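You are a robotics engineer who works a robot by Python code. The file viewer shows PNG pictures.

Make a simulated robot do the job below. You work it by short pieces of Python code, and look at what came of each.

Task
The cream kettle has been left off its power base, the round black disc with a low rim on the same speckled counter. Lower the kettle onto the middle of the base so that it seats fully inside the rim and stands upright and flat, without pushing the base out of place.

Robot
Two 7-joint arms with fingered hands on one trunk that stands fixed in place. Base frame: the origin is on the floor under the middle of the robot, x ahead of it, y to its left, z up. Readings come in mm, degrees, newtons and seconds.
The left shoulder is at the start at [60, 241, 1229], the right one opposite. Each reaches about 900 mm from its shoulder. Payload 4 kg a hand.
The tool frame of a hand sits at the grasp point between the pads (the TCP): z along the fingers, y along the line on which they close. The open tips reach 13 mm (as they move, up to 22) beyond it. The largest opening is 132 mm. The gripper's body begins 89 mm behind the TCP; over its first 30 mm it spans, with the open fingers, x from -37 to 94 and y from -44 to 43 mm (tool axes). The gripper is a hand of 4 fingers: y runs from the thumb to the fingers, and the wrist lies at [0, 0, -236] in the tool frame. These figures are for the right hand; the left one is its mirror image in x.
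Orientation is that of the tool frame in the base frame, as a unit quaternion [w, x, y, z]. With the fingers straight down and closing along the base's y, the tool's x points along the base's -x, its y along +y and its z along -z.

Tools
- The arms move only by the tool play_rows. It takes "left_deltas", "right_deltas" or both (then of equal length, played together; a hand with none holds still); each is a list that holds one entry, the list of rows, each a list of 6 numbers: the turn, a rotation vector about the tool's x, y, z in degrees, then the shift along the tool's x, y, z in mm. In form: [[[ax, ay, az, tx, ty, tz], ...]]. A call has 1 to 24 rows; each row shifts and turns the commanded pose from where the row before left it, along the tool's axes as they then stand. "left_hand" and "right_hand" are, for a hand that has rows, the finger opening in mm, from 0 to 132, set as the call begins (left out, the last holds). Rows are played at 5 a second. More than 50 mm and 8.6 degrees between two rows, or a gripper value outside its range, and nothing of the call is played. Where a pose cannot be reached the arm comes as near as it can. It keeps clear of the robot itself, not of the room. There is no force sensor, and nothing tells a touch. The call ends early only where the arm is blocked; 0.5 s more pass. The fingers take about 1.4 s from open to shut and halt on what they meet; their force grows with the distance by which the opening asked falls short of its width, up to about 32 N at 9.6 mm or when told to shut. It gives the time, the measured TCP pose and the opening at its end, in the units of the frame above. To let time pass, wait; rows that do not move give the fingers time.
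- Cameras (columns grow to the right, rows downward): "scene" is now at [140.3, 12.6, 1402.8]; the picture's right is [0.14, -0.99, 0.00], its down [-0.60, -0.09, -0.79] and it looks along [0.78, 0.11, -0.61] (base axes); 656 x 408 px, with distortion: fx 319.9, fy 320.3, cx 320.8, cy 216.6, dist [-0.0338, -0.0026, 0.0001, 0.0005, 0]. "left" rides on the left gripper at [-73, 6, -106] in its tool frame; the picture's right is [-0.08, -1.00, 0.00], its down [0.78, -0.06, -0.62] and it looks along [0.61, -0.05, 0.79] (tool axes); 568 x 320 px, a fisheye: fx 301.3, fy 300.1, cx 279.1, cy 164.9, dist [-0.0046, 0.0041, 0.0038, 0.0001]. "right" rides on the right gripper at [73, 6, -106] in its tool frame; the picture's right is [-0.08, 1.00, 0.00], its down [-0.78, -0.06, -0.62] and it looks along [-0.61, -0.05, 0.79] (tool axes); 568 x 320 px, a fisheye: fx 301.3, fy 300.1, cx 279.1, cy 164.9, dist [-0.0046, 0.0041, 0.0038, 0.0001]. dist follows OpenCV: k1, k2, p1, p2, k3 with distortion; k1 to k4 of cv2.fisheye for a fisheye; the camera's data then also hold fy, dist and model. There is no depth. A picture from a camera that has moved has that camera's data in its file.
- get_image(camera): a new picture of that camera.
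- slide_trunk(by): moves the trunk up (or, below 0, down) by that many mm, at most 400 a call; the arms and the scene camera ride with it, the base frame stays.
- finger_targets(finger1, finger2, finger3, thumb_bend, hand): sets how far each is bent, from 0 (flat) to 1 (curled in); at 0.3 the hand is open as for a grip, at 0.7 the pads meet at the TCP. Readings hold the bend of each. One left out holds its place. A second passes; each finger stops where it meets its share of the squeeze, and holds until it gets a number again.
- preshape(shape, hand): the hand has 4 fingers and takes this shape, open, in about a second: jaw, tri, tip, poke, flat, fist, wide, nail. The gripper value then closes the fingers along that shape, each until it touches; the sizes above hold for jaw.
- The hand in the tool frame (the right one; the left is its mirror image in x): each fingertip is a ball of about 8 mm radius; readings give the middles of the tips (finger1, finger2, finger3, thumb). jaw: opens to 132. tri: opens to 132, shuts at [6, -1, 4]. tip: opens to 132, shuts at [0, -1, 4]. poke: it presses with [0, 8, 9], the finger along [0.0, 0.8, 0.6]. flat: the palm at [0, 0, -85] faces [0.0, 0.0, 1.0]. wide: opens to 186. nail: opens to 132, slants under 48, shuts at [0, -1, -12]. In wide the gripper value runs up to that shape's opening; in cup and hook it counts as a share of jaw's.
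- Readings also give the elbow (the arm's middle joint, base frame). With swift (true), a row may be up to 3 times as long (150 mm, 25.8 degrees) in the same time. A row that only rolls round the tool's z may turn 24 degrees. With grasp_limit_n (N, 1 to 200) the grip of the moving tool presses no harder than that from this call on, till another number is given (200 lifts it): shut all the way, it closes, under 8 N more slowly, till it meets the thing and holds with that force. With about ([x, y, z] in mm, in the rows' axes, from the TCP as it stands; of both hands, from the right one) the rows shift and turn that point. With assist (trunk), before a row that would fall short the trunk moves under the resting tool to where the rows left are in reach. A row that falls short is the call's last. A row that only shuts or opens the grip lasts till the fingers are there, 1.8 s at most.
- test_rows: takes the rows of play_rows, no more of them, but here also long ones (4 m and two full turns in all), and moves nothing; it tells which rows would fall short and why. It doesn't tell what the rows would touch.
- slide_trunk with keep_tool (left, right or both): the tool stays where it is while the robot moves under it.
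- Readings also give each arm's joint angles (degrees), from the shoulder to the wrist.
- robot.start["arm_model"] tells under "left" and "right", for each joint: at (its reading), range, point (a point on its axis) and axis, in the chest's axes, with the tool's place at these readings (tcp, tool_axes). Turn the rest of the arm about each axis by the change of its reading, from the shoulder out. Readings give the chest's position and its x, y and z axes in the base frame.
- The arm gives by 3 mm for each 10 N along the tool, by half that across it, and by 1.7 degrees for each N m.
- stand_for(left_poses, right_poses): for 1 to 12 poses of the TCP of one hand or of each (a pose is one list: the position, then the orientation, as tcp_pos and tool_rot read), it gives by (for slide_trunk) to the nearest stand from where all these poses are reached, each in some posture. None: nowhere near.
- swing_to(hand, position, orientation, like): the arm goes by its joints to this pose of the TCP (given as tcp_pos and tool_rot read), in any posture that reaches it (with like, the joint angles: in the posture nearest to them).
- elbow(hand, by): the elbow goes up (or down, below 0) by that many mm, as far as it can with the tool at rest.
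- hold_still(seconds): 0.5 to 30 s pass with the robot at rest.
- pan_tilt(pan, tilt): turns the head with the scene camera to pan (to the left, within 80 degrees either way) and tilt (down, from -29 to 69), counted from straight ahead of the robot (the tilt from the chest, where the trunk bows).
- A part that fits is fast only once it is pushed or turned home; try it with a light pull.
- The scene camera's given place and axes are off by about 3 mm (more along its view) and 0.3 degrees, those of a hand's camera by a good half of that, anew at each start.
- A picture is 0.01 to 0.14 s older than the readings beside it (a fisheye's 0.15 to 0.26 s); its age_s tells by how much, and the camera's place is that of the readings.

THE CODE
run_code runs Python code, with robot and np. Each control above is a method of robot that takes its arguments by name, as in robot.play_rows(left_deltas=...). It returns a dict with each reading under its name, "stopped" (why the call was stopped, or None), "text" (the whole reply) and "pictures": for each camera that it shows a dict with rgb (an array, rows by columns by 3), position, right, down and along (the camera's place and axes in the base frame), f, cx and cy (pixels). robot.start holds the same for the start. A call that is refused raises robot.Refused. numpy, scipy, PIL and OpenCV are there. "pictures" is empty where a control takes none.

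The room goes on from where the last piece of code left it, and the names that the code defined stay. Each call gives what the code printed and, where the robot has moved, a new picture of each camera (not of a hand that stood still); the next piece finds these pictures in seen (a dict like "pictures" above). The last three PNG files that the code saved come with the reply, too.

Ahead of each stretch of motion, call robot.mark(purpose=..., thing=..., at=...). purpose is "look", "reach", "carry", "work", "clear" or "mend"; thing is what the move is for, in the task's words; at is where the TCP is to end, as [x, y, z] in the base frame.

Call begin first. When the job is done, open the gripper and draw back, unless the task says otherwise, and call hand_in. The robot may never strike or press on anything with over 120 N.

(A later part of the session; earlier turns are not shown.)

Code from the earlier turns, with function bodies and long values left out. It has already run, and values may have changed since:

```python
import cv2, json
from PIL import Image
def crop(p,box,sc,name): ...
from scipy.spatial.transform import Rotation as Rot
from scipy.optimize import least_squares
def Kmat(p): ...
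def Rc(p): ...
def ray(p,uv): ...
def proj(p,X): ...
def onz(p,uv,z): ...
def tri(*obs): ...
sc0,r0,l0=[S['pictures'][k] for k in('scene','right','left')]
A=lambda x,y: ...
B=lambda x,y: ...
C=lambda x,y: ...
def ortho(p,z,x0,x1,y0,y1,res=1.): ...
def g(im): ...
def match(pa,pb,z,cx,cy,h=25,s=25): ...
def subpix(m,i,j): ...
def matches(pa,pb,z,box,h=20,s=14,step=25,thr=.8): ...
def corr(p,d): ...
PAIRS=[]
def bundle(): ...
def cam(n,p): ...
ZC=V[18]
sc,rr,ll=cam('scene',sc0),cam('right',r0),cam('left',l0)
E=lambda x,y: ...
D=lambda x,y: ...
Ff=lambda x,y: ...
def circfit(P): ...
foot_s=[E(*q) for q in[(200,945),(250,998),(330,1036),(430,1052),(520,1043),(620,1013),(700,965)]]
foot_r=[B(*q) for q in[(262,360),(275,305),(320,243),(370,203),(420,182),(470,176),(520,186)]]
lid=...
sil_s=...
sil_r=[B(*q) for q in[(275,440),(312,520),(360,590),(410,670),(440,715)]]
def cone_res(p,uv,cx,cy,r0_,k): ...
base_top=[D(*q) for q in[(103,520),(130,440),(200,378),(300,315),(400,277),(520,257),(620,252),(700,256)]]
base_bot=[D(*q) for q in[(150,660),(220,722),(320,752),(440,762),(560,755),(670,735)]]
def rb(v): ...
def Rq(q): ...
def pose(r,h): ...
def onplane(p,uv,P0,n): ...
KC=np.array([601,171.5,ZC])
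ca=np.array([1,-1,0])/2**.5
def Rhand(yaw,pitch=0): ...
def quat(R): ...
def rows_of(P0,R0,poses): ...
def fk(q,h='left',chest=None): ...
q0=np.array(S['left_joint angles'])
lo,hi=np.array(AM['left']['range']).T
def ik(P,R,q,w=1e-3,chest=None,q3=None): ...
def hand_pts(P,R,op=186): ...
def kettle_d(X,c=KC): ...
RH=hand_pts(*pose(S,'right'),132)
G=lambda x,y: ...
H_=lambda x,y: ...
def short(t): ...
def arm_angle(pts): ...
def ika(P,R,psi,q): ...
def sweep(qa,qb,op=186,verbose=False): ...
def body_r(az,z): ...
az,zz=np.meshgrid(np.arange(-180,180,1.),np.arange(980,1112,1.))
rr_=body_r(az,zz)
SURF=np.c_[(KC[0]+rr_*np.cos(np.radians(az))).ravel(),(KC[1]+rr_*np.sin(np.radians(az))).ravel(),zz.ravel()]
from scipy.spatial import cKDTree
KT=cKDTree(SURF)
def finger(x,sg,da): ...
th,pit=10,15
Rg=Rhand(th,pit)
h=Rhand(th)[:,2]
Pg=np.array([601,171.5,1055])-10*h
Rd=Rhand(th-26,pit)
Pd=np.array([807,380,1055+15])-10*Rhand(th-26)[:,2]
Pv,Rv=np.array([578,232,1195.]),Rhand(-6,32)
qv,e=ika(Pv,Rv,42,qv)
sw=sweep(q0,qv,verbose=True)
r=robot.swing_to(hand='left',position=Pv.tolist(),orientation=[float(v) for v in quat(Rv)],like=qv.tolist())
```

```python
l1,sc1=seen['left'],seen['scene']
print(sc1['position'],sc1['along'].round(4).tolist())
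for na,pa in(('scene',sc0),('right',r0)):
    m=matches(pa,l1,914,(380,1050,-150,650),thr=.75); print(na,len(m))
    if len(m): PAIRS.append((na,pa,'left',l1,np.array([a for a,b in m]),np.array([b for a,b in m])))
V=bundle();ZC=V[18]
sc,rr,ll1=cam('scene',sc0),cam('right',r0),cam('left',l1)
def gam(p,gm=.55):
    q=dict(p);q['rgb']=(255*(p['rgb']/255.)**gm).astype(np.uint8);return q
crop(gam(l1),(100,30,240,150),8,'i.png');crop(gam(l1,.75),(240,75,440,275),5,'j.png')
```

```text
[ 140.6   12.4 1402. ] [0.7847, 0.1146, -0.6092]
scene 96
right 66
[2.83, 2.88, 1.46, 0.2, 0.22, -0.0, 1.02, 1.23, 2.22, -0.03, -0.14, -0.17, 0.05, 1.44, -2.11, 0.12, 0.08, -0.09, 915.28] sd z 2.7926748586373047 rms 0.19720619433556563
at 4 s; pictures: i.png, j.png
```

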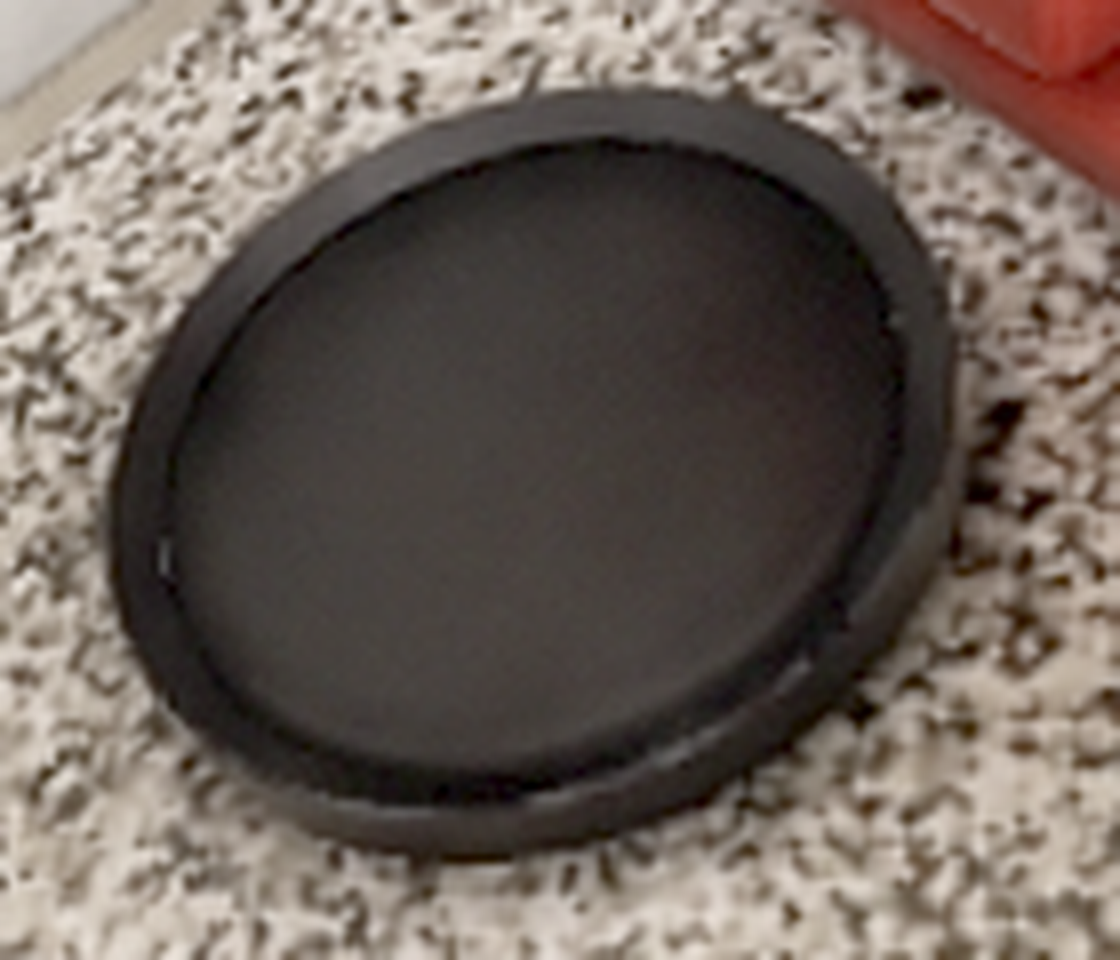

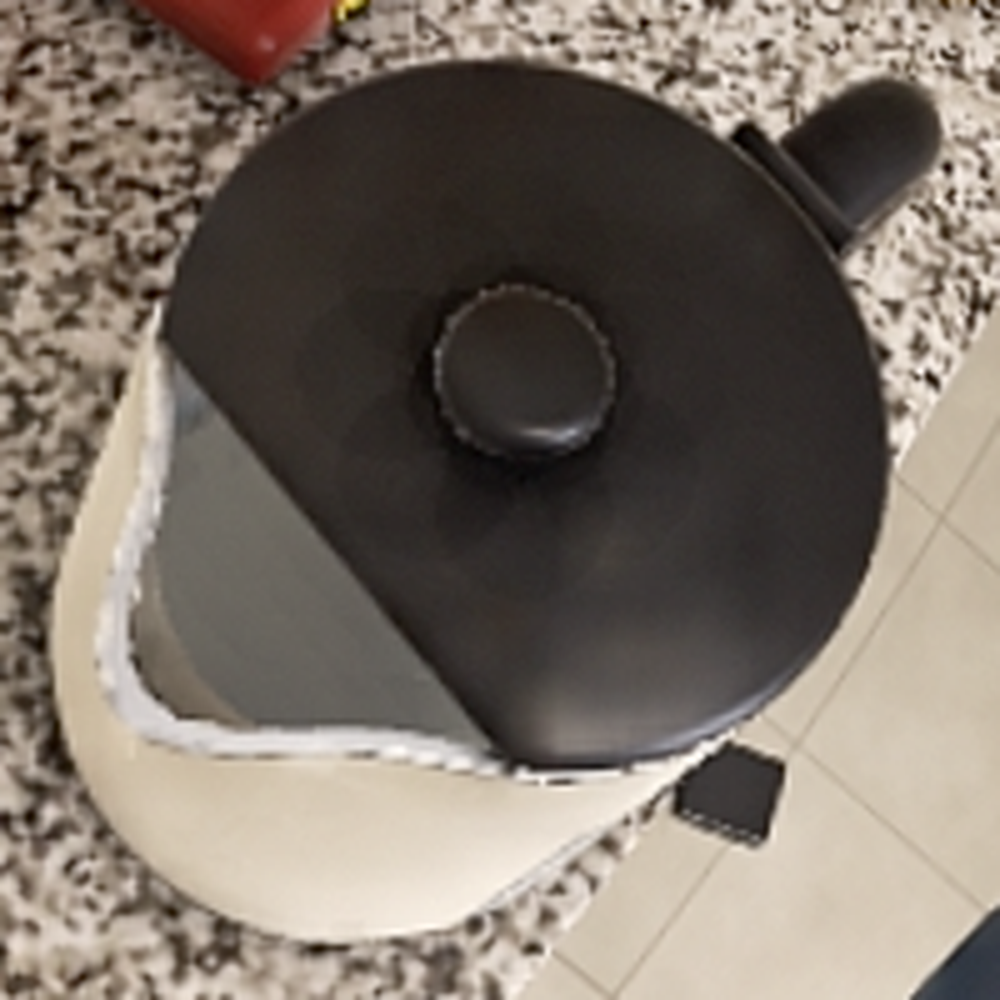

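```python
I_=lambda x,y:(100+x/8-.5,30+y/8-.5); J_=lambda x,y:(240+x/5-.5,75+y/5-.5)
top1=[I_(*q) for q in[(108,530),(125,440),(175,350),(250,250),(350,168),(470,112),(600,88),(740,102),(850,160),(920,240),(953,340),(125,620)]]
crest1=[I_(*q) for q in[(340,805),(540,803),(680,752),(790,678)]]
bot1=[I_(*q) for q in[(330,840),(450,862),(600,845),(740,778),(860,682),(935,570)]]
floor1=[I_(*q) for q in[(168,520),(200,385),(290,265),(420,180),(600,138),(740,155),(850,240),(903,370)]]
def rad(p,uv,z,c): X=onz(p,uv,z);return np.hypot(X[:,0]-c[0],X[:,1]-c[1])
def rb(v):
    return np.r_[rad(ll1,top1,ZC+v[3],v)-v[2],rad(ll1,bot1,ZC,v)-v[6],rad(ll1,crest1,ZC+v[3],v)-v[2]+1.5,rad(ll1,floor1,ZC+v[5],v)-v[4],.5*(rad(sc,base_top,ZC+v[3],v)-v[2]),.5*(rad(sc,base_bot,ZC,v)-v[6]),.5*(rad(sc,[D(290,672),D(430,688),D(580,665)],ZC+v[3],v)-v[2]+1.5),
      .3*(rad(sc,[D(170,480),D(260,385),D(400,322),D(540,295)],ZC+v[5],v)-v[4])]
ob=least_squares(rb,[807,380,89,20,77,12,89]);print('base cx,cy,Rtop,htop,Rfloor,hfloor,Rbot',ob.x,'\n',ob.fun)
lid1=[J_(*q) for q in[(165,320),(205,200),(300,105),(470,58),(620,80),(720,135),(850,300),(890,450),(865,590),(780,695),(660,755),(560,768)]]
def rl(v): return np.r_[rad(ll1,lid1,v[3],v)-v[2],.5*(rad(sc,lid,v[3],v)-v[2])]
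ol=least_squares(rl,[601,171,58,1115]);print('lid',ol.x,ol.fun)
low1=[J_(*q) for q in[(52,630),(70,740),(130,840),(230,915),(350,942),(430,930)]]
for z in(922,930,938): print('low',z,circfit(onz(ll1,low1,z)),rad(ll1,low1,z,ol.x))
print('foot',rad(sc,foot_s,ZC+1,ol.x),rad(rr,foot_r,ZC+1,ol.x))
print('spout',*tri((sc,E(45,290)),(ll1,J_(115,725))),'knob',*tri((sc,E(347,112)),(ll1,J_(525,368))))
print('lever',*tri((sc,A(808,758)),(rr,B(203,228)),(ll1,J_(765,845))))
X=onz(ll1,J_(920,100),1090);print('handle az',np.degrees(np.arctan2(X[1]-ol.x[1],X[0]-ol.x[0])))
print('cm corner',(onz(ll1,J_(258,85),ZC)-np.r_[ob.x[:2],0])@ca,(onz(ll1,I_(830,0),ZC)-np.r_[ob.x[:2],0])@ca)
```

```text
base cx,cy,Rtop,htop,Rfloor,hfloor,Rbot [804.5 379.8  88.1  23.   76.8  20.2  85.6] 
 [ 0.9  0.1 -2.5 -1.6 -0.1  0.7  1.   1.  -0.2 -0.7 -0.9 -0.   1.7  0.7  0.4 -0.9 -0.1  0.6  1.1  0.6  0.3 -0.  -0.3  0.2  0.4  0.1 -0.2  1.1 -0.7
 -0.1 -0.2  0.3 -0.5  0.5  1.1  0.2 -0.   0.3  0.2 -0.5 -1.5 -1.9 -1.3  0.1 -0.5  0.3 -0.4 -0.1 -0.2 -0.6 -0.8]
lid [ 606.1  171.9   58.4 1113.9] [-0.4  0.3  0.5 -0.3  0.2 -0.3 -1.5 -0.2  0.7  0.2  0.   0.1 -1.2 -0.3  1.   0.7  0.5  0.2  0.2  0.4  0.6  0.3 -0.1 -0.7]
low 922 (array([609.2, 168.7,  81.1]), np.float64(0.2825095904641586)) [78.5 77.  76.5 77.2 78.1 78.4]
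low 930 (array([607.5, 170.2,  79.5]), np.float64(0.2767470986946847)) [78.2 77.3 77.1 77.7 78.2 78.2]
low 938 (array([605.8, 171.8,  77.8]), np.float64(0.2709846069928403)) [77.9 77.6 77.7 78.3 78.4 77.9]
foot [79.4 77.5 75.1 73.3 71.7 71.8 73. ] [75.3 75.7 74.7 75.6 76.4 77.  77.3]
spout [ 558.5  238.4 1112.3] [0.3, 0.8] knob [ 599.   182.7 1136.2] [0.2, 0.5]
lever [540.8  65.4 939.3] [0.3, 0.4, 0.6]
handle az -55.372647847183956
cm corner 131.6772080770882 130.1289696778569
at 4 s; pictures: none, as the robot has not moved
```

```python
from scipy.interpolate import CubicSpline, PchipInterpolator
KC=np.array([605.5,171.8,ZC]);BC=np.array([804.5,379.8,ZC])
cr=cone_res(sc,sil_s,KC[0],KC[1],0,-.0);print(np.c_[cone_res(sc,sil_s,KC[0],KC[1],80.5,-.11)].T, cone_res(rr,sil_r,KC[0],KC[1],80.5,-.11).T)
def body_r(az,z):
    da=np.abs((az-123+180)%360-180); return 80.5-.105*(z-ZC)+21*np.clip((z-1080)/32,0,1)*np.clip(1-da/40,0,1)**1.3
rr_=body_r(az,zz);SURF=np.c_[(KC[0]+rr_*np.cos(np.radians(az))).ravel(),(KC[1]+rr_*np.sin(np.radians(az))).ravel(),zz.ravel()];KT=cKDTree(SURF)
def path(keys,n,ease=True):
    # keys: rows of x,y,z,yaw,pitch
    K=np.array(keys,float);d=np.r_[0,np.cumsum(np.linalg.norm(np.diff(K*[1,1,1,3,3],axis=0),axis=1))];d/=d[-1]
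    f=PchipInterpolator(d,K);t=np.linspace(0,1,n+1)[1:]
    if ease: t=.5*t+.5*(1-np.cos(np.pi*t))/2
    return [(k[:3],Rhand(k[3],k[4])) for k in f(t)]
def clear(P,R,da):
    m=1e9
    for x,sg in((-23,1),(0,1),(23,1),(0,-1)):
        p,r_,_=finger(x,sg,da);m=min(m,(KT.query(P+p@R.T)[0]-r_).min())
    pal=np.array([(x,y,-85) for x in(-40,0,40) for y in(-30,0,30)]);return round(m),round(KT.query(P+pal@R.T)[0].min())
th,pit=10,8
h=Rhand(th)[:,2];Rg=Rhand(th,pit);Pg=np.r_[KC[:2],1054]-12*h
CUR=(Pv.copy(),Rv.copy())
keys=[[*Pv,-6,32],[*(Pg-32*h+[0,16,85]),4,19],[*(Pg-30*h+[0,0,14]),th,pit+2]]
ps=path(keys,10);q=np.array(r['left_joint angles'])
for P_,R_ in ps+[(Pg,Rg)]:
    q,e=ika(P_,R_,45,q);print(P_.round(),clear(P_,R_,14),np.linalg.norm(hand_pts(P_,R_)[:,None]-RH[None],axis=2).min().round(),q.round(),round(e,1))
Rd=Rhand(th-27,pit);Pd=np.r_[BC[:2],1054+18]-12*Rhand(th-27)[:,2]
rest=[(Pg,Rg),(Pg+[0,0,55],Rg),(Pd+[0,0,35],Rd),(Pd,Rd),(Pd-70*Rhand(th-27)[:,2]+[0,0,30],Rd)]
print(short(robot.test_rows(left_deltas=[rows_of(*CUR,ps+rest)])))
```

```text
[[   3.4    2.9    1.7    0.7    0.     0.4    0.3    0.2    1.     0.3]
 [1070.4 1037.  1001.   962.4  935.  1094.1 1063.9 1016.2  984.   946.1]] [[  -4.5    1.3    0.5    0.6    0. ]
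 [ 904.8  964.6 1010.9 1055.3 1077.5]]
[ 575.  224. 1190.] (76, 112) 107.0 [160.  39.  25. 132.  43.  41.  19.] 0.0
[ 571.  214. 1182.] (69, 104) 99.0 [156.  38.  28. 135.  38.  48.  25.] 0.0
[ 567.  202. 1172.] (60, 95) 90.0 [151.  36.  32. 137.  34.  56.  31.] 0.0
[ 564.  191. 1159.] (50, 87) 84.0 [145.  34.  35. 138.  30.  66.  36.] 0.0
[ 562.  182. 1144.] (37, 80) 87.0 [139.  30.  37. 139.  27.  75.  41.] 0.0
[ 562.  176. 1127.] (31, 76) 98.0 [133.  27.  38. 138.  24.  82.  45.] 0.0
[ 562.  171. 1110.] (24, 68) 112.0 [128.  24.  39. 137.  21.  89.  48.] 0.0
[ 563.  167. 1093.] (20, 66) 114.0 [124.  21.  38. 135.  19.  94.  50.] 0.0
[ 563.  165. 1079.] (20, 63) 115.0 [120.  19.  38. 134.  18.  98.  52.] 0.0
[ 564.  165. 1068.] (24, 60) 119.0 [117.  18.  38. 132.  16. 100.  53.] 0.0
[ 594.  170. 1054.] (18, 30) 133.0 [114.  19.  36. 126.  12.  98.  52.] 0.0
every row is in reach
at 4 s; pictures: scene
```

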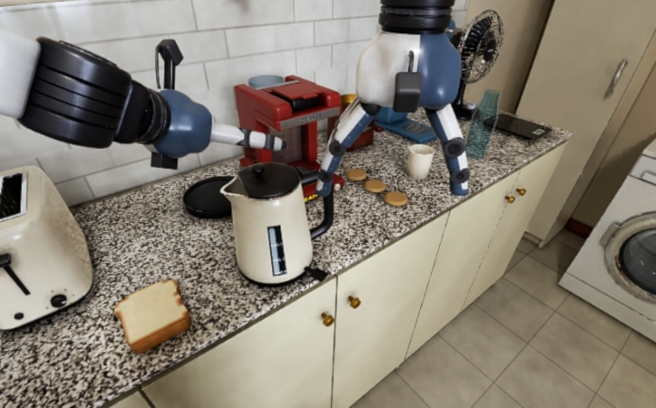

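```python
def go(poses,**kw):
    global CUR
    r=robot.play_rows(left_deltas=[rows_of(*CUR,poses)],**kw)
    CUR=(np.array(poses[-1][0],float),poses[-1][1]);P_,R_=pose(r,'left')
    print('stopped',r['stopped'],'t',r['time_s'],'tcp',P_,'err',P_-CUR[0],'rot err',np.degrees(Rot.from_matrix(R_@CUR[1].T).as_rotvec()),'w',r['left_grip_width'])
    print('bend',r['left_bend'],'tips',r['left_fingertips'],'\nq',r['left_joint angles'],'elbow',r['left_elbow'],'chest',r['chest position'])
    return r
keys=[[*Pv,-6,32],[*(Pg-32*h+[0,16,85]),4,19],[*(Pg-28*h+[0,0,16]),th,pit+2],[*Pg,th,pit]]
ps=path(keys,12);print([clear(*p,14)[0] for p in ps])
assert min(clear(*p,14)[0] for p in ps)>=15
robot.mark(purpose='reach',thing='cream kettle',at=Pg.round().tolist())
r=go(ps)
```

```text
[76, 69, 62, 54, 40, 32, 25, 20, 20, 23, 21, 18]
stopped None t 6.4 tcp [ 594.8  170.4 1053.9] err [ 1.1  0.7 -0.1] rot err [-0.2 -0.   0. ] w 183.9
bend [0.04, 0.04, 0.04, 0.0] tips [[-22.2, 100.2, -11.5], [-0.1, 100.1, -11.0], [22.9, 100.3, -10.6], [-0.2, -103.3, -16.1]] 
q [118.1, 13.3, 31.4, 126.4, 15.7, 96.4, 59.1] elbow [374.2, 304.9, 1352.4] chest [40.4, -0.9, 1230.0]
at 6 s; pictures: scene, left
```

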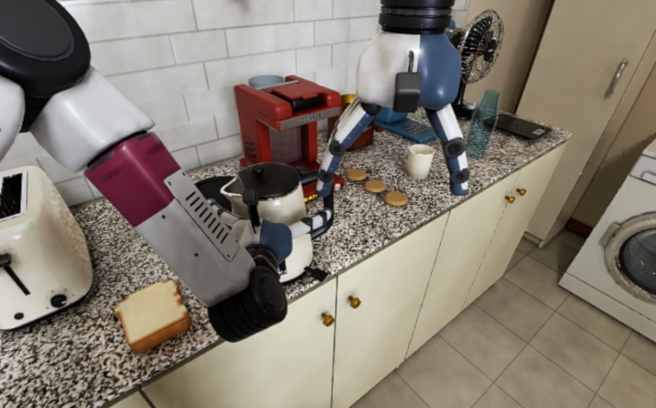

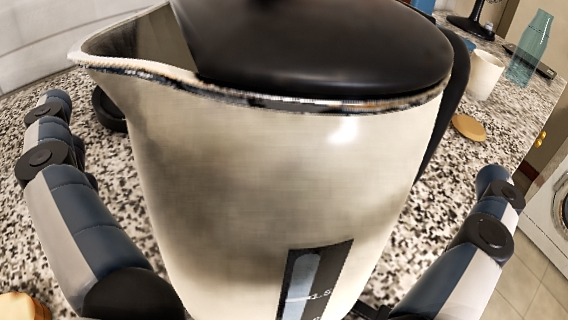

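```python
l2=seen['left'];ll2=cam('left',l2);R2=r
def overlay(p,curves,box,s,name,gm=.8):
    im=np.array(Image.fromarray(gam(p,gm)['rgb']).crop(box).resize(((box[2]-box[0])*s,(box[3]-box[1])*s),Image.LANCZOS))
    for X,col in curves:
        for u in proj(p,X): cv2.circle(im,(int(round((u[0]+.5-box[0])*s)),int(round((u[1]+.5-box[1])*s))),1,col,-1)
    Image.fromarray(im).save(name)
def circ(c,r,z,n=72,R=np.eye(3)):
    a=np.linspace(0,2*np.pi,n,endpoint=False);return np.array([c[0],c[1],0])+np.c_[r*np.cos(a),r*np.sin(a),np.full(n,z)]
overlay(ll2,[(circ(KC,58.4,1114),(255,0,0))]+[(circ(KC,80.5-.105*(z-ZC),z),(0,160,255)) for z in(1080,1054,1020,980)],(0,0,568,320),2,'k.png')
m=matches(l1,l2,914,(380,1050,-150,650),thr=.75);print(len(m))
```

```text
16
at 6 s; pictures: k.png
```

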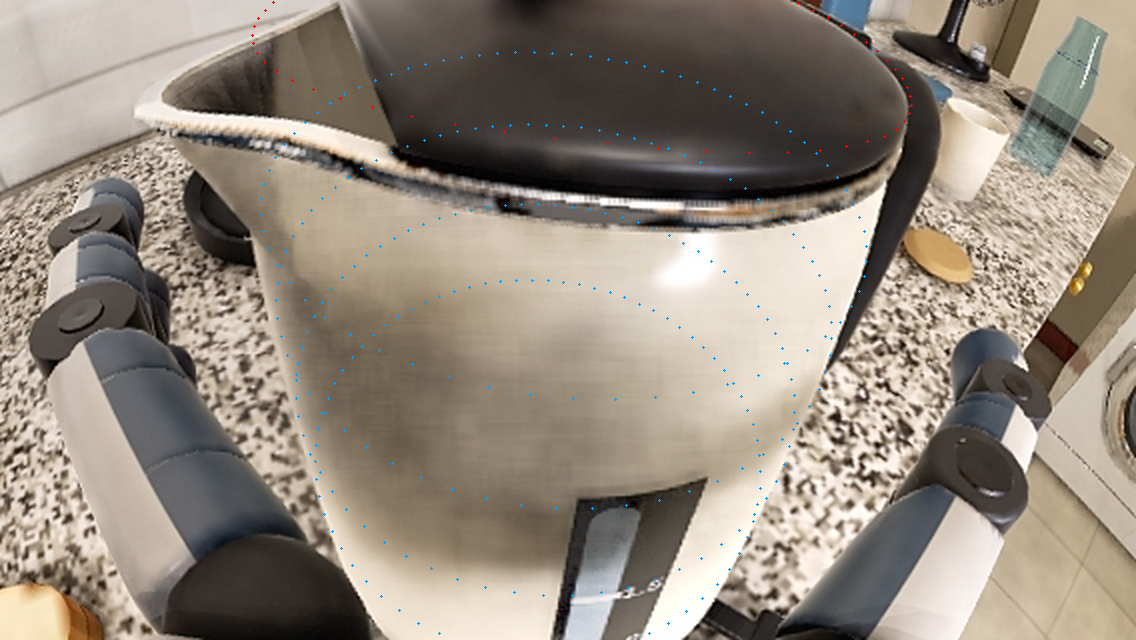

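```python
ed=[J_(*q) for q in[(158,590),(175,640),(205,685),(250,718)]]
for z in(925,940,960,980,1000,1020,1040,1060): print(z,rad(ll1,ed,z,KC),round(80.5-.105*(z-ZC),1))
crop(gam(l1,.6),(255,135,345,235),10,'m.png')
```

```text
925 [53.  45.9 39.  31.7] 79.5
940 [52.5 46.6 40.8 34.5] 77.9
960 [52.4 47.9 43.5 38.2] 75.8
980 [52.7 49.7 46.4 42. ] 73.7
1000 [53.6 51.8 49.5 45.9] 71.6
1020 [55.  54.2 52.8 49.8] 69.5
1040 [56.8 56.9 56.1 53.6] 67.4
1060 [59.1 59.8 59.6 57.6] 65.3
at 6 s; pictures: m.png
```

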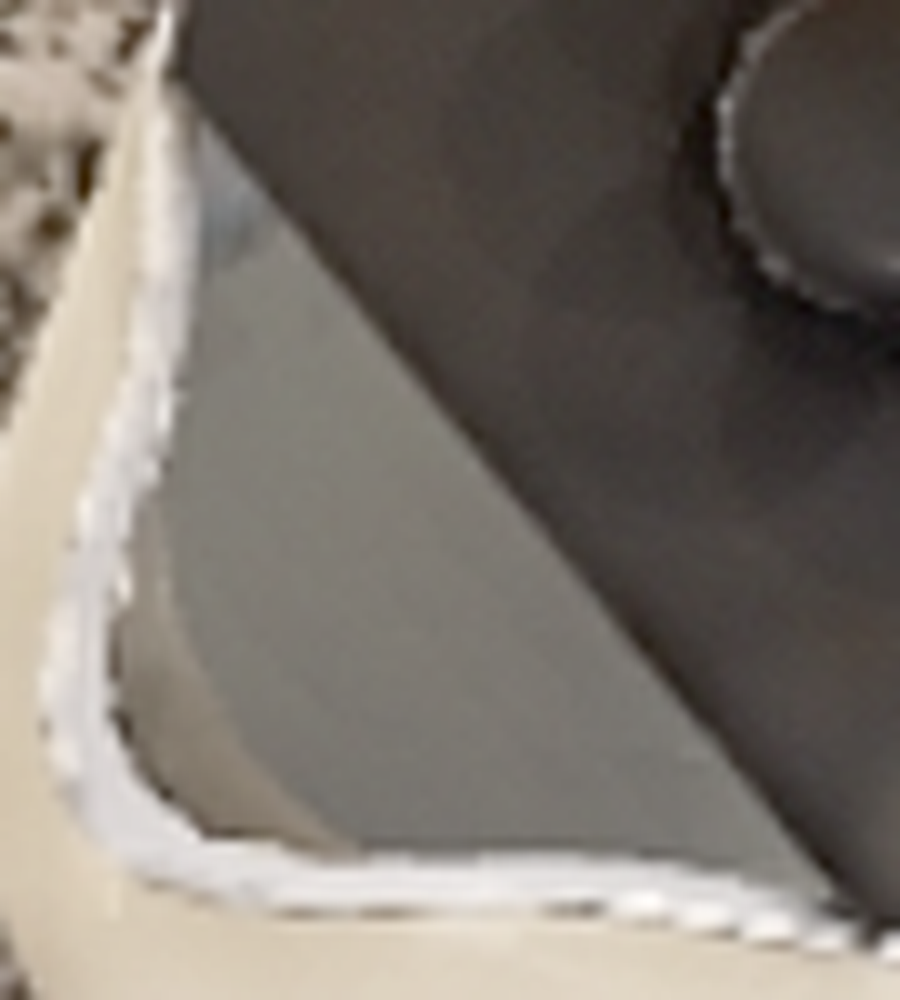

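```python
r=go([CUR],left_hand=0);print(r['text'][:400])
l3=seen.get('left');R3=r
```

```text
stopped None t 9.8 tcp [ 592.4  169.6 1054.6] err [-1.3 -0.1  0.6] rot err [-0.3  0.  -0.2] w 121.1
bend [0.34, 0.33, 0.32, 0.34] tips [[-23.2, 66.2, 6.4], [0.2, 69.4, 5.7], [23.3, 70.1, 5.5], [-0.2, -67.0, 5.0]] 
q [118.2, 13.5, 31.2, 126.7, 15.4, 96.3, 59.2] elbow [375.6, 304.1, 1353.3] chest [39.9, -0.7, 1230.1]
time_s: 9.8
left_tcp_pos: [592.4, 169.6, 1054.6]
left_tool_rot: [0.653, -0.066, 0.752, 0.054]
left_grip_width: 121.1
left_shape: wide
left_bend: [0.34, 0.33, 0.32, 0.34]
left_fingertips: [[-23.2, 66.2, 6.4], [0.2, 69.4, 5.7], [23.3, 70.1, 5.5], [-0.2, -67.0, 5.0]]
left_joint angles: [118.2, 13.5, 31.2, 126.7, 15.4, 96.3, 59.2]
left_elbow: [375.6, 304.1, 1353.3]
right_tcp_pos: [460.3, -23.5, 1212.9
at 10 s; pictures: scene, left
```

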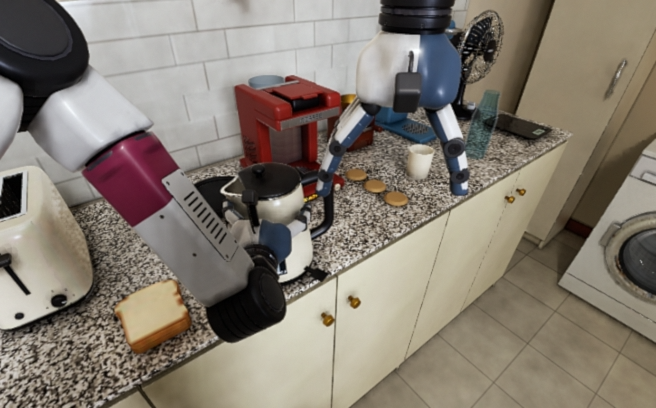

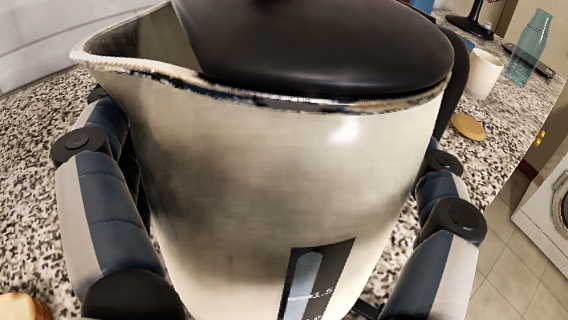

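```python
l3=seen['left'];ll3=cam('left',l3)
overlay(ll3,[(circ(KC,58.4,1114),(255,0,0))]+[(circ(KC,80.5-.105*(z-ZC),z),(0,160,255)) for z in(1080,1054,1020,980)],(0,0,568,320),2,'k3.png')
r3=robot.get_image(camera='right')['pictures']['right']
a=Image.fromarray(r0['rgb']).crop((320,40,480,250)).resize((640,840),Image.LANCZOS);b=Image.fromarray(r3['rgb']).crop((320,40,480,250)).resize((640,840),Image.LANCZOS)
Image.fromarray(np.hstack([a,b])).save('n.png')
def track(pa,pb,uv,h=10,s=25):
    A_=cv2.cvtColor(pa['rgb'],cv2.COLOR_RGB2GRAY).astype(np.float32);B_=cv2.cvtColor(pb['rgb'],cv2.COLOR_RGB2GRAY).astype(np.float32)
    x,y=uv;x0,y0=max(0,x-h-s),max(0,y-h-s)
    m=cv2.matchTemplate(B_[y0:y+h+s+1,x0:x+h+s+1],A_[y-h:y+h+1,x-h:x+h+1],cv2.TM_CCOEFF_NORMED);i,j=np.unravel_index(m.argmax(),m.shape)
    try:i,j=subpix(m,i,j)
    except IndexError:pass
    return np.array([x0+j+h-x,y0+i+h-y]),round(float(m.max()),2)
for uv in[(353,88),(400,80),(385,220),(262,229),(297,87)]:print(uv,track(r0,r3,uv))
```

```text
(353, 88) (array([-0.2,  0.1]), 0.99)
(400, 80) (array([-0.4,  0.2]), 0.99)
(385, 220) (array([-0.2, -0.1]), 0.99)
(262, 229) (array([0., 0.]), 1.0)
(297, 87) (array([-0.1,  0.1]), 1.0)
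at 10 s; pictures: k3.png, n.png
```

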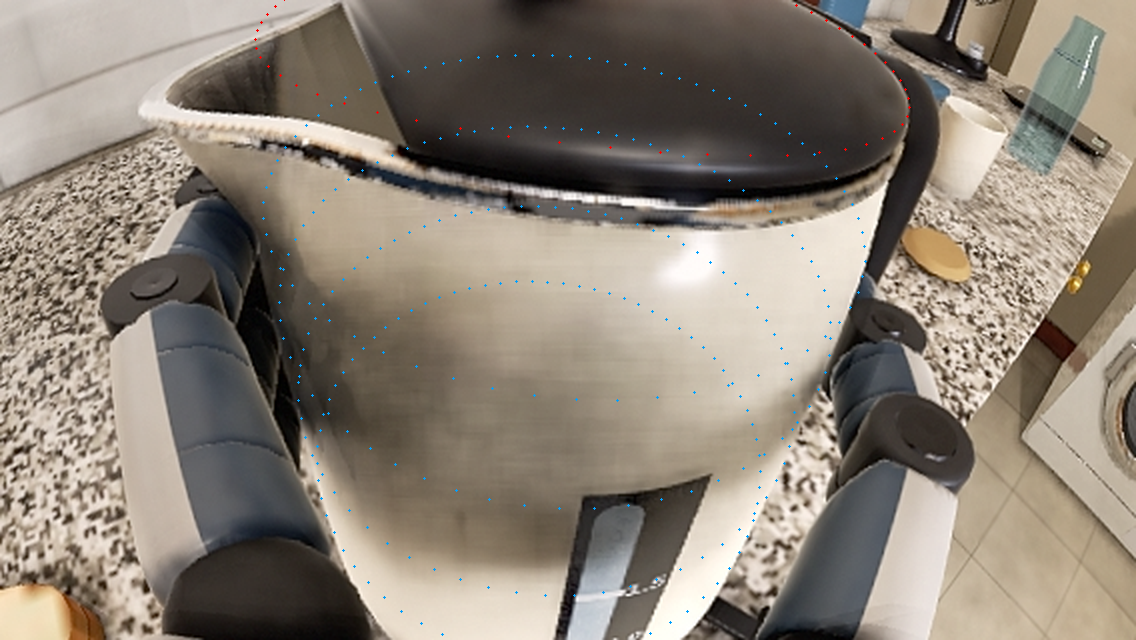

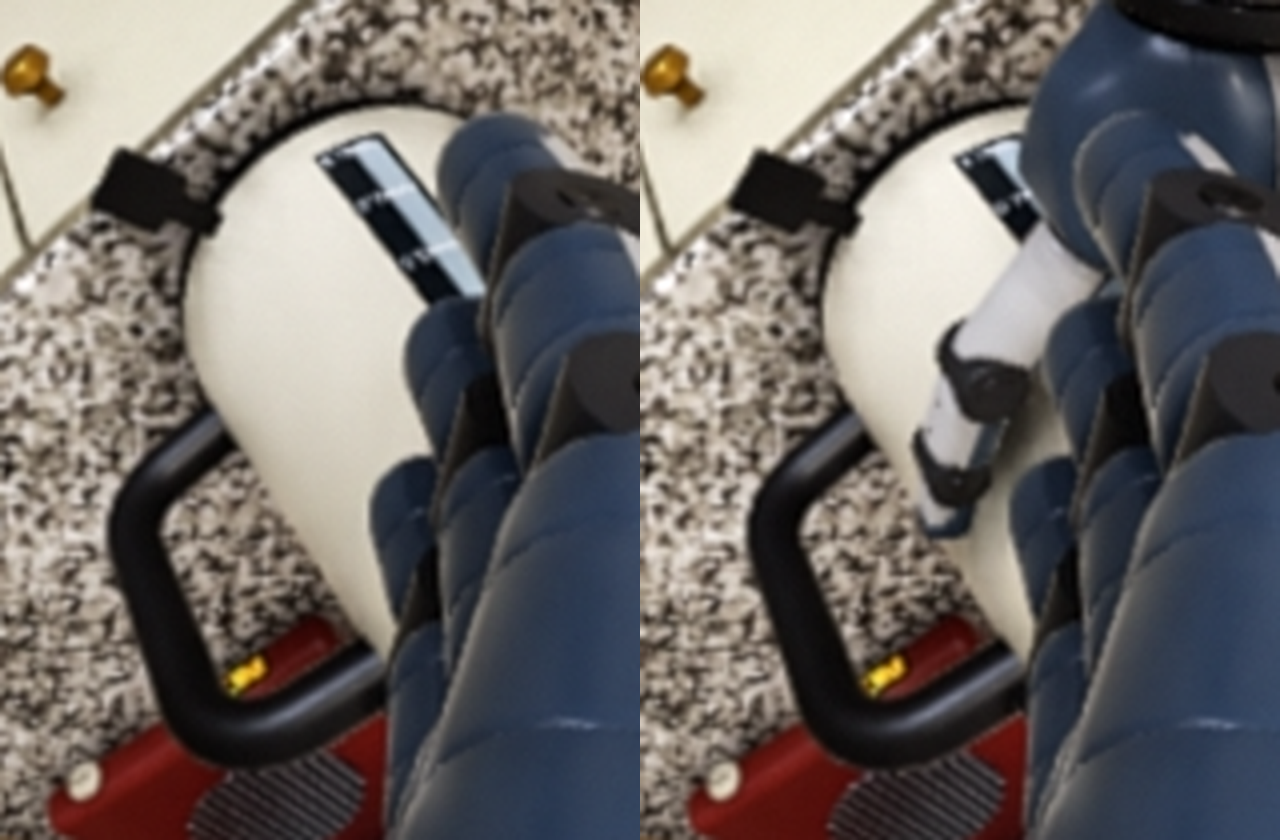

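```python
robot.mark(purpose='carry',thing='cream kettle',at=[793,383,1072])
r=go([(Pg+[0,0,dz],Rg) for dz in(3,9,16,22)])
R4=r;l4=robot.get_image(camera='left')['pictures']['left'];r4=robot.get_image(camera='right')['pictures']['right']
for uv in[(320,250),(300,298),(200,72),(85,58),(345,245),(430,85),(260,100)]:print(uv,track(l3,l4,uv))
a=Image.fromarray(r3['rgb']).crop((320,20,480,250)).resize((640,920),Image.LANCZOS);b=Image.fromarray(r4['rgb']).crop((320,20,480,250)).resize((640,920),Image.LANCZOS)
Image.fromarray(np.hstack([a,b])).save('n2.png')
```

```text
stopped None t 11.0 tcp [ 595.3  170.8 1074.4] err [ 1.6  1.1 -1.6] rot err [0.2 0.4 0.1] w 117.5
bend [0.36, 0.35, 0.33, 0.35] tips [[-23.2, 62.9, 6.8], [0.4, 65.6, 5.8], [22.0, 69.2, 5.9], [0.4, -64.8, 5.1]] 
q [121.6, 14.5, 32.3, 128.1, 17.4, 94.5, 57.2] elbow [365.5, 311.5, 1371.2] chest [41.9, 0.4, 1228.9]
(320, 250) (array([ -1.8, -10.8]), 0.96)
(300, 298) (array([-1.1, -2.1]), 0.94)
(200, 72) (array([13.3, -7.3]), 0.89)
(85, 58) (array([23.7,  0.1]), 0.88)
(345, 245) (array([ -3.3, -10.1]), 0.96)
(430, 85) (array([-14.3,  -5.2]), 0.91)
(260, 100) (array([  8. , -10.2]), 0.91)
at 11 s; pictures: scene, left, n2.png
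```

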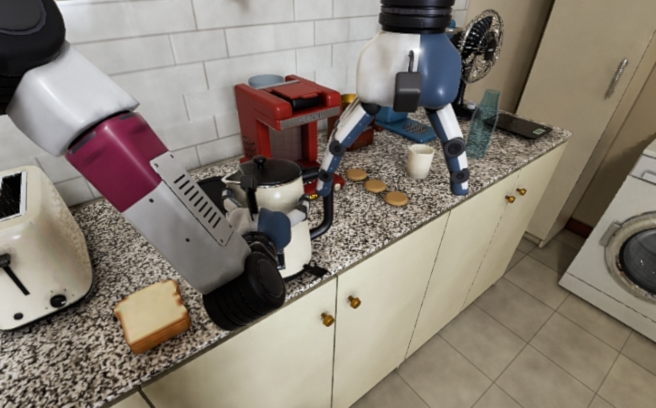

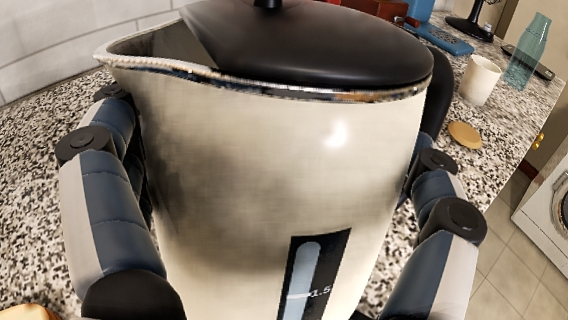

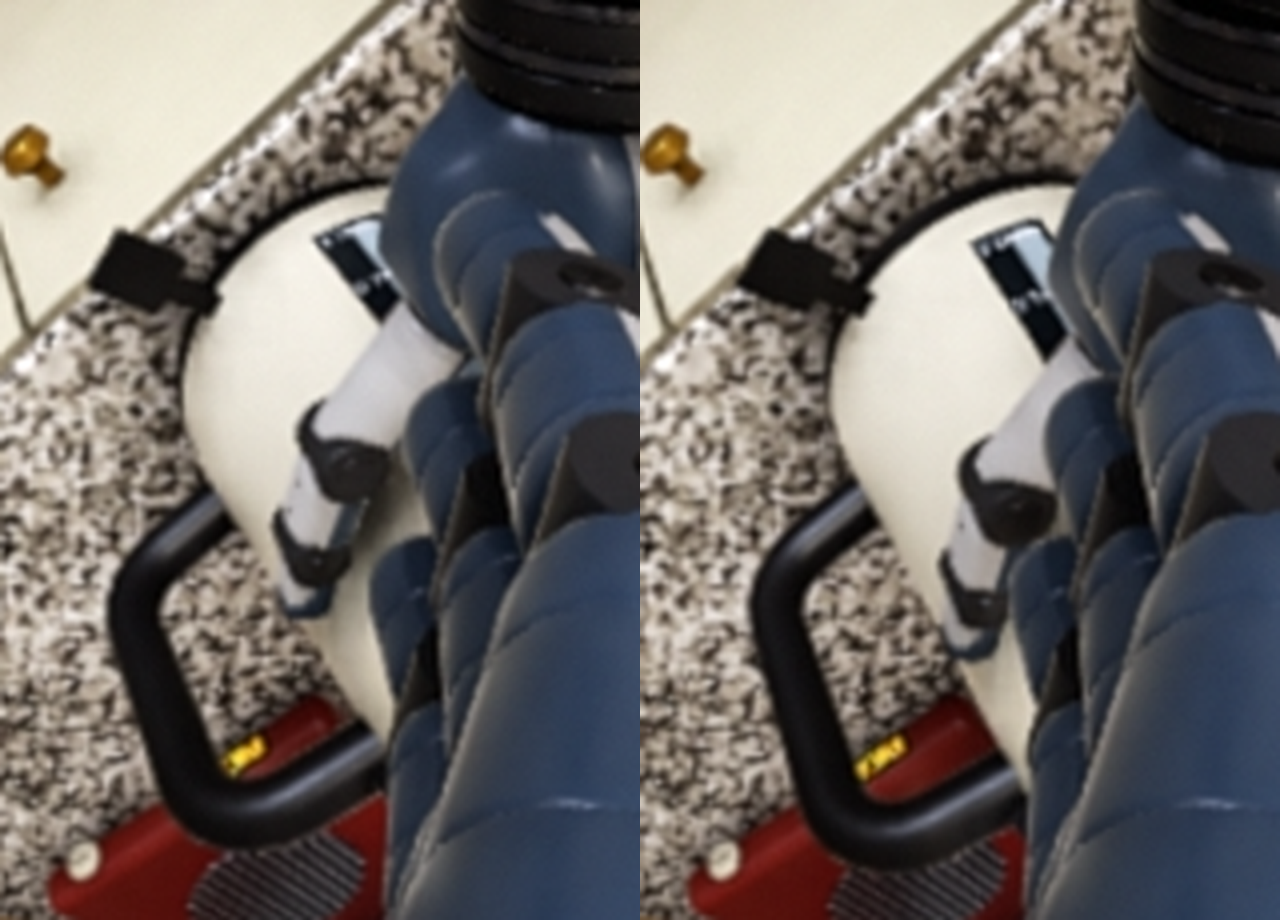

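```python
sc4=seen['scene']
def cone_hit(p,uv):
    d=ray(p,uv);t=np.linspace(20,900,8801);X=p['position']+t[:,None]*d
    e=np.hypot(X[:,0]-KC[0],X[:,1]-KC[1])-(80.5-.105*(X[:,2]-ZC));i=np.argmax(e<0);return X[i]
for uv in[(353,88),(400,80),(385,220),(362,165),(372,96)]:print(uv,track(r3,r4,uv,h=7,s=12))
for uv in[(259,171),(222,191),(318,275),(322,230)]:print(uv,track(sc0,sc4,uv,h=5,s=10))
a=Image.fromarray(sc0['rgb']).crop((205,145,345,295)).resize((700,750),Image.LANCZOS);b=Image.fromarray(sc4['rgb']).crop((205,145,345,295)).resize((700,750),Image.LANCZOS)
Image.fromarray(np.hstack([a,b])).save('o.png')
crop(gam(l4,.8),(0,0,568,320),2,'p.png')
```

```text
(353, 88) (array([ 2., -0.]), 0.95)
(400, 80) (array([4.1, 1.7]), 0.96)
(385, 220) (array([0.6, 5.8]), 0.96)
(362, 165) (array([-0. , -0.3]), 0.98)
(372, 96) (array([ 3.1, -0.6]), 0.98)
(259, 171) (array([ 1.6, -9.7]), 0.87)
(222, 191) (array([1.5, 1.5]), 0.65)
(318, 275) (array([-3.4, -3.6]), 0.78)
(322, 230) (array([ 0., -0.]), 0.96)
at 11 s; pictures: o.png, p.png
```

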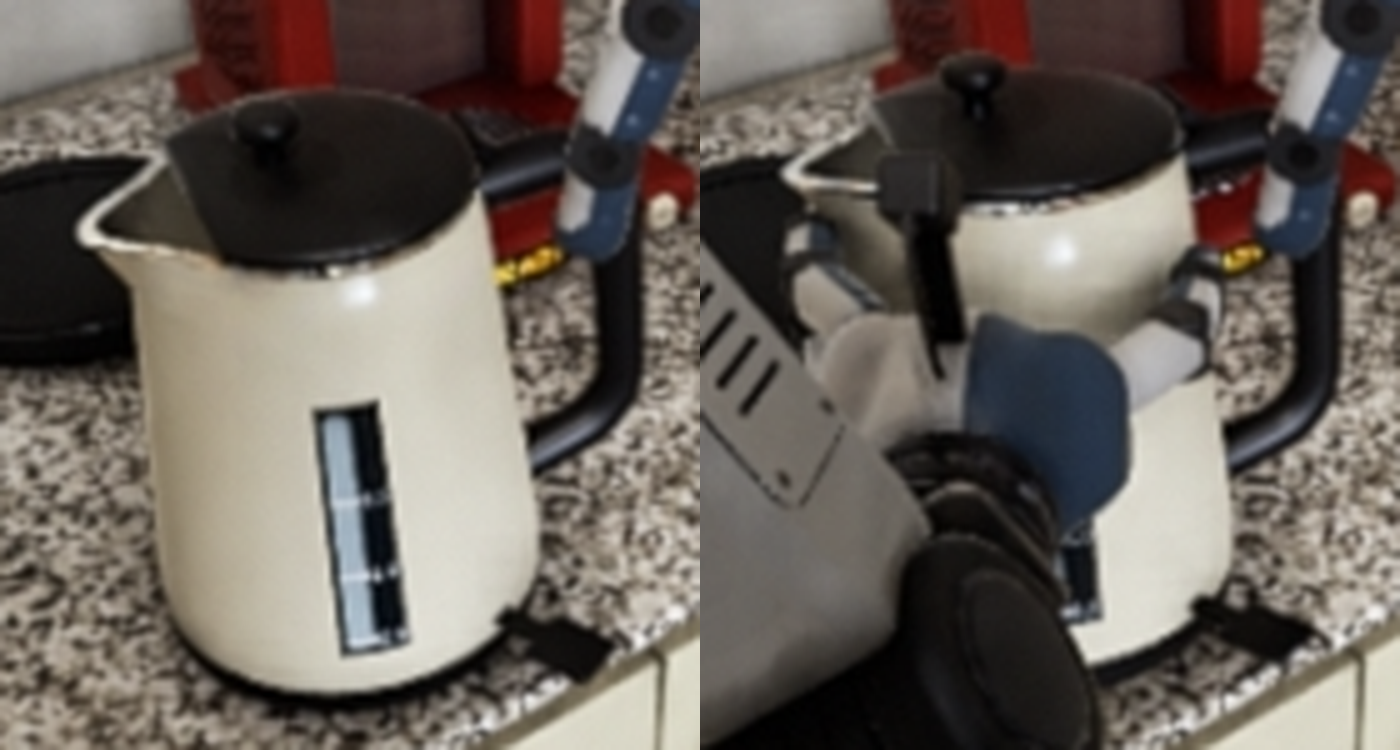

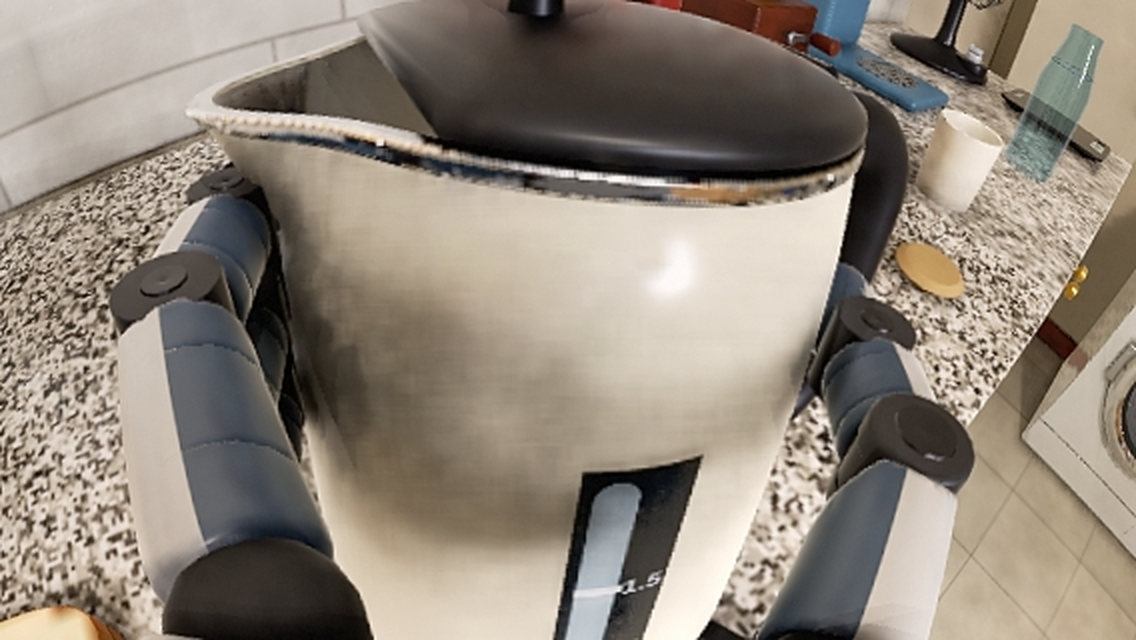

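```python
rr3,rr4,ll4,sc4c=cam('right',r3),cam('right',r4),cam('left',l4),cam('scene',sc4)
K2=lambda x,y:(x/2-.5,y/2-.5); O0=lambda x,y:(205+x/5-.5,145+y/5-.5)
uh=np.array([np.cos(np.radians(-57)),np.sin(np.radians(-57)),0]);nh=np.array([-uh[1],uh[0],0])
FT={'knob':tri((sc,E(347,112)),(ll1,J_(525,368)))[0],'spout':tri((sc,E(45,290)),(ll1,J_(115,725)),(ll2,K2(135,110)))[0],
'wtl':tri((sc,E(420,577)),(ll2,K2(578,499)))[0],'wtr':tri((sc,E(526,560)),(ll2,K2(708,478)))[0],
'wbr':tri((sc,A(635,718)),(rr,B(393,238)))[0],'wbl':tri((sc,A(567,730)),(rr,B(463,213)))[0],
'lever':onz(rr,(353,88),939),'lever2':tri((sc,A(808,758)),(rr,B(203,228)),(ll1,J_(765,845)))[0],
'htop':onplane(rr,(378,222),KC,nh),'hlow':onplane(rr,(354,167),KC,nh),'chord':tri((ll1,J_(505,762)),(ll2,K2(395,150)))[0]}
for k,X in FT.items():print(k,X,round(np.hypot(*(X-KC)[:2]),1),round(80.5-.105*(X[2]-ZC),1))
def fitpose(obs,x0=np.zeros(6)):
    def f(v):
        Rk=Rot.from_rotvec(np.radians(v[3:])).as_matrix()
        return np.concatenate([proj(p,KC+v[:3]+Rk@(FT[k]-KC))-uv for k,p,uv in obs])
    o=least_squares(f,x0);Rk=Rot.from_rotvec(np.radians(o.x[3:])).as_matrix();ax=Rk[:,2]
    tilt=np.degrees(np.arccos(ax[2]))
    print('foot centre',KC+o.x[:3],'rotvec',o.x[3:],'tilt',round(tilt,1),'toward',round(np.degrees(np.arctan2(ax[1],ax[0]))),'lowest edge above counter',round(o.x[2]-74*np.sin(np.radians(tilt)),1),'\nres',o.fun)
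    return KC+o.x[:3],Rk
rel=lambda k,pa,pb,d:(k,pb,proj(pa,FT[k])+d)
obs=[rel('knob',sc,sc4c,(1.6,-9.7)),rel('spout',sc,sc4c,(.8,-10.4)),rel('wbr',sc,sc4c,(-1.8,-5.4)),rel('lever2',sc,sc4c,(-1.4,-1.6)),rel('hlow',sc,sc4c,(0,0)),
rel('lever',rr3,rr4,(2,0)),rel('wbr',rr3,rr4,(4.1,1.7)),rel('htop',rr3,rr4,(.6,5.8)),rel('hlow',rr3,rr4,(0,-.3)),
rel('spout',ll3,ll4,(23.5,1.5)),rel('wtl',ll3,ll4,(0,-12)),rel('wtr',ll3,ll4,(-4.5,-9)),rel('chord',ll3,ll4,(18.5,-5))]
Kp,Kr=fitpose(obs)
P4,Rr4=pose(R4,'left')
for t_ in R4['left_fingertips']:
    X=(P4+Rr4@np.array(t_)-Kp)@Kr;print('tip in kettle',X,'r',np.hypot(*X[:2]).round(1),'body',round(80.5-.105*X[2],1),'az',np.degrees(np.arctan2(X[1],X[0])).round())
```

```text
knob [ 599.   182.7 1136.2] 12.7 57.3
spout [ 560.   238.5 1108.3] 80.8 60.2
wtl [ 539.3  157.3 1060.9] 67.7 65.2
wtr [ 548.2  137.  1060.3] 67.1 65.3
wbr [540.6 131.2 950.3] 76.5 76.8
wbl [530.  155.1 952. ] 77.3 76.6
lever [558.3  70.6 939. ] 111.7 78.0
lever2 [540.8  65.4 939.3] 124.5 78.0
htop [ 665.    80.2 1089.4] 109.3 62.2
hlow [670.6  71.6 974.6] 119.5 74.3
chord [ 549.9  184.6 1108.7] 57.1 60.2
foot centre [596.6 172.8 924.5] rotvec [-0.1  6.7 -0.1] tilt 6.7 toward 0 lowest edge above counter 0.6 
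res [-0.2  0.1 -0.2 -1.1 -0.1  0.8  0.3 -2.3 -0.7 -0.1  1.7 -0.1  1.7 -0.4 -0.6  0.6  1.2 -0.6  1.6 -0.1  1.3 -0.1  1.1  0.  -2.   0.9]
tip in kettle [-22.5  61.4 170.7] r 65.4 body 62.6 az 110.0
tip in kettle [-24.6  63.4 147.1] r 68.0 body 65.1 az 111.0
tip in kettle [-25.7  66.5 125.5] r 71.3 body 67.3 az 111.0
tip in kettle [ -2.4 -65.1 149.1] r 65.1 body 64.8 az -92.0
at 11 s; pictures: none, as the robot has not moved
```

```python
P1=np.array([582.5,169.5,1064.])
robot.mark(purpose='mend',thing='cream kettle',at=P1.tolist())
ps=path([[*CUR[0],10,8],[*P1,10,2]],5)
r=go(ps)
r=go([CUR],left_hand=164)
R5=r;l5=robot.get_image(camera='left')['pictures']['left'];r5=robot.get_image(camera='right')['pictures']['right'];sc5=robot.get_image(camera='scene')['pictures']['scene']
for uv in[(353,88),(400,80),(385,220),(362,165)]:print(uv,track(r3,r5,uv,h=7,s=12))
for uv in[(259,171),(318,275),(322,230)]:print(uv,track(sc0,sc5,uv,h=5,s=10))
for uv in[(320,250),(200,72),(85,58),(345,245)]:print(uv,track(l3,l5,uv))
crop(gam(l5,.8),(0,0,568,320),2,'p5.png')
```

```text
stopped None t 12.4 tcp [ 581.6  169.1 1063.3] err [-0.9 -0.4 -0.7] rot err [-0.3 -0.2 -0.1] w 116.3
bend [0.36, 0.35, 0.33, 0.36] tips [[-22.7, 62.7, 6.2], [0.4, 65.6, 5.8], [22.9, 67.9, 6.3], [0.4, -64.8, 5.1]] 
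q [116.2, 11.4, 30.1, 127.6, 12.5, 104.8, 61.3] elbow [382.7, 295.7, 1343.5] chest [41.4, -0.9, 1228.8]
stopped None t 13.8 tcp [ 581.9  169.2 1063.9] err [-0.6 -0.3 -0.1] rot err [-0.1  0.3 -0. ] w 165.0
bend [0.15, 0.15, 0.15, 0.0] tips [[-23.3, 90.5, -4.6], [0.0, 90.3, -4.9], [23.3, 90.4, -4.6], [0.5, -92.3, -6.9]] 
q [116.4, 11.5, 30.0, 127.5, 12.6, 104.2, 61.1] elbow [380.9, 294.4, 1345.5] chest [41.1, -0.9, 1228.8]
(353, 88) (array([ 0.7, -3.8]), 0.88)
(400, 80) (array([ 1.9, -3.9]), 0.98)
(385, 220) (array([ 4.4, -3.8]), 0.93)
(362, 165) (array([ 0.1, -1. ]), 0.94)
(259, 171) (array([-1.7,  1.2]), 0.96)
(318, 275) (array([-1.8,  2.1]), 0.88)
(322, 230) (array([-0.1,  0.9]), 0.94)
(320, 250) (array([-6.4, -2.7]), 0.95)
(200, 72) (array([3.6, 3.3]), 0.93)
(85, 58) (array([22.9,  9.9]), 0.75)
(345, 245) (array([-7.1, -2. ]), 0.97)
at 14 s; pictures: scene, left, p5.png
```

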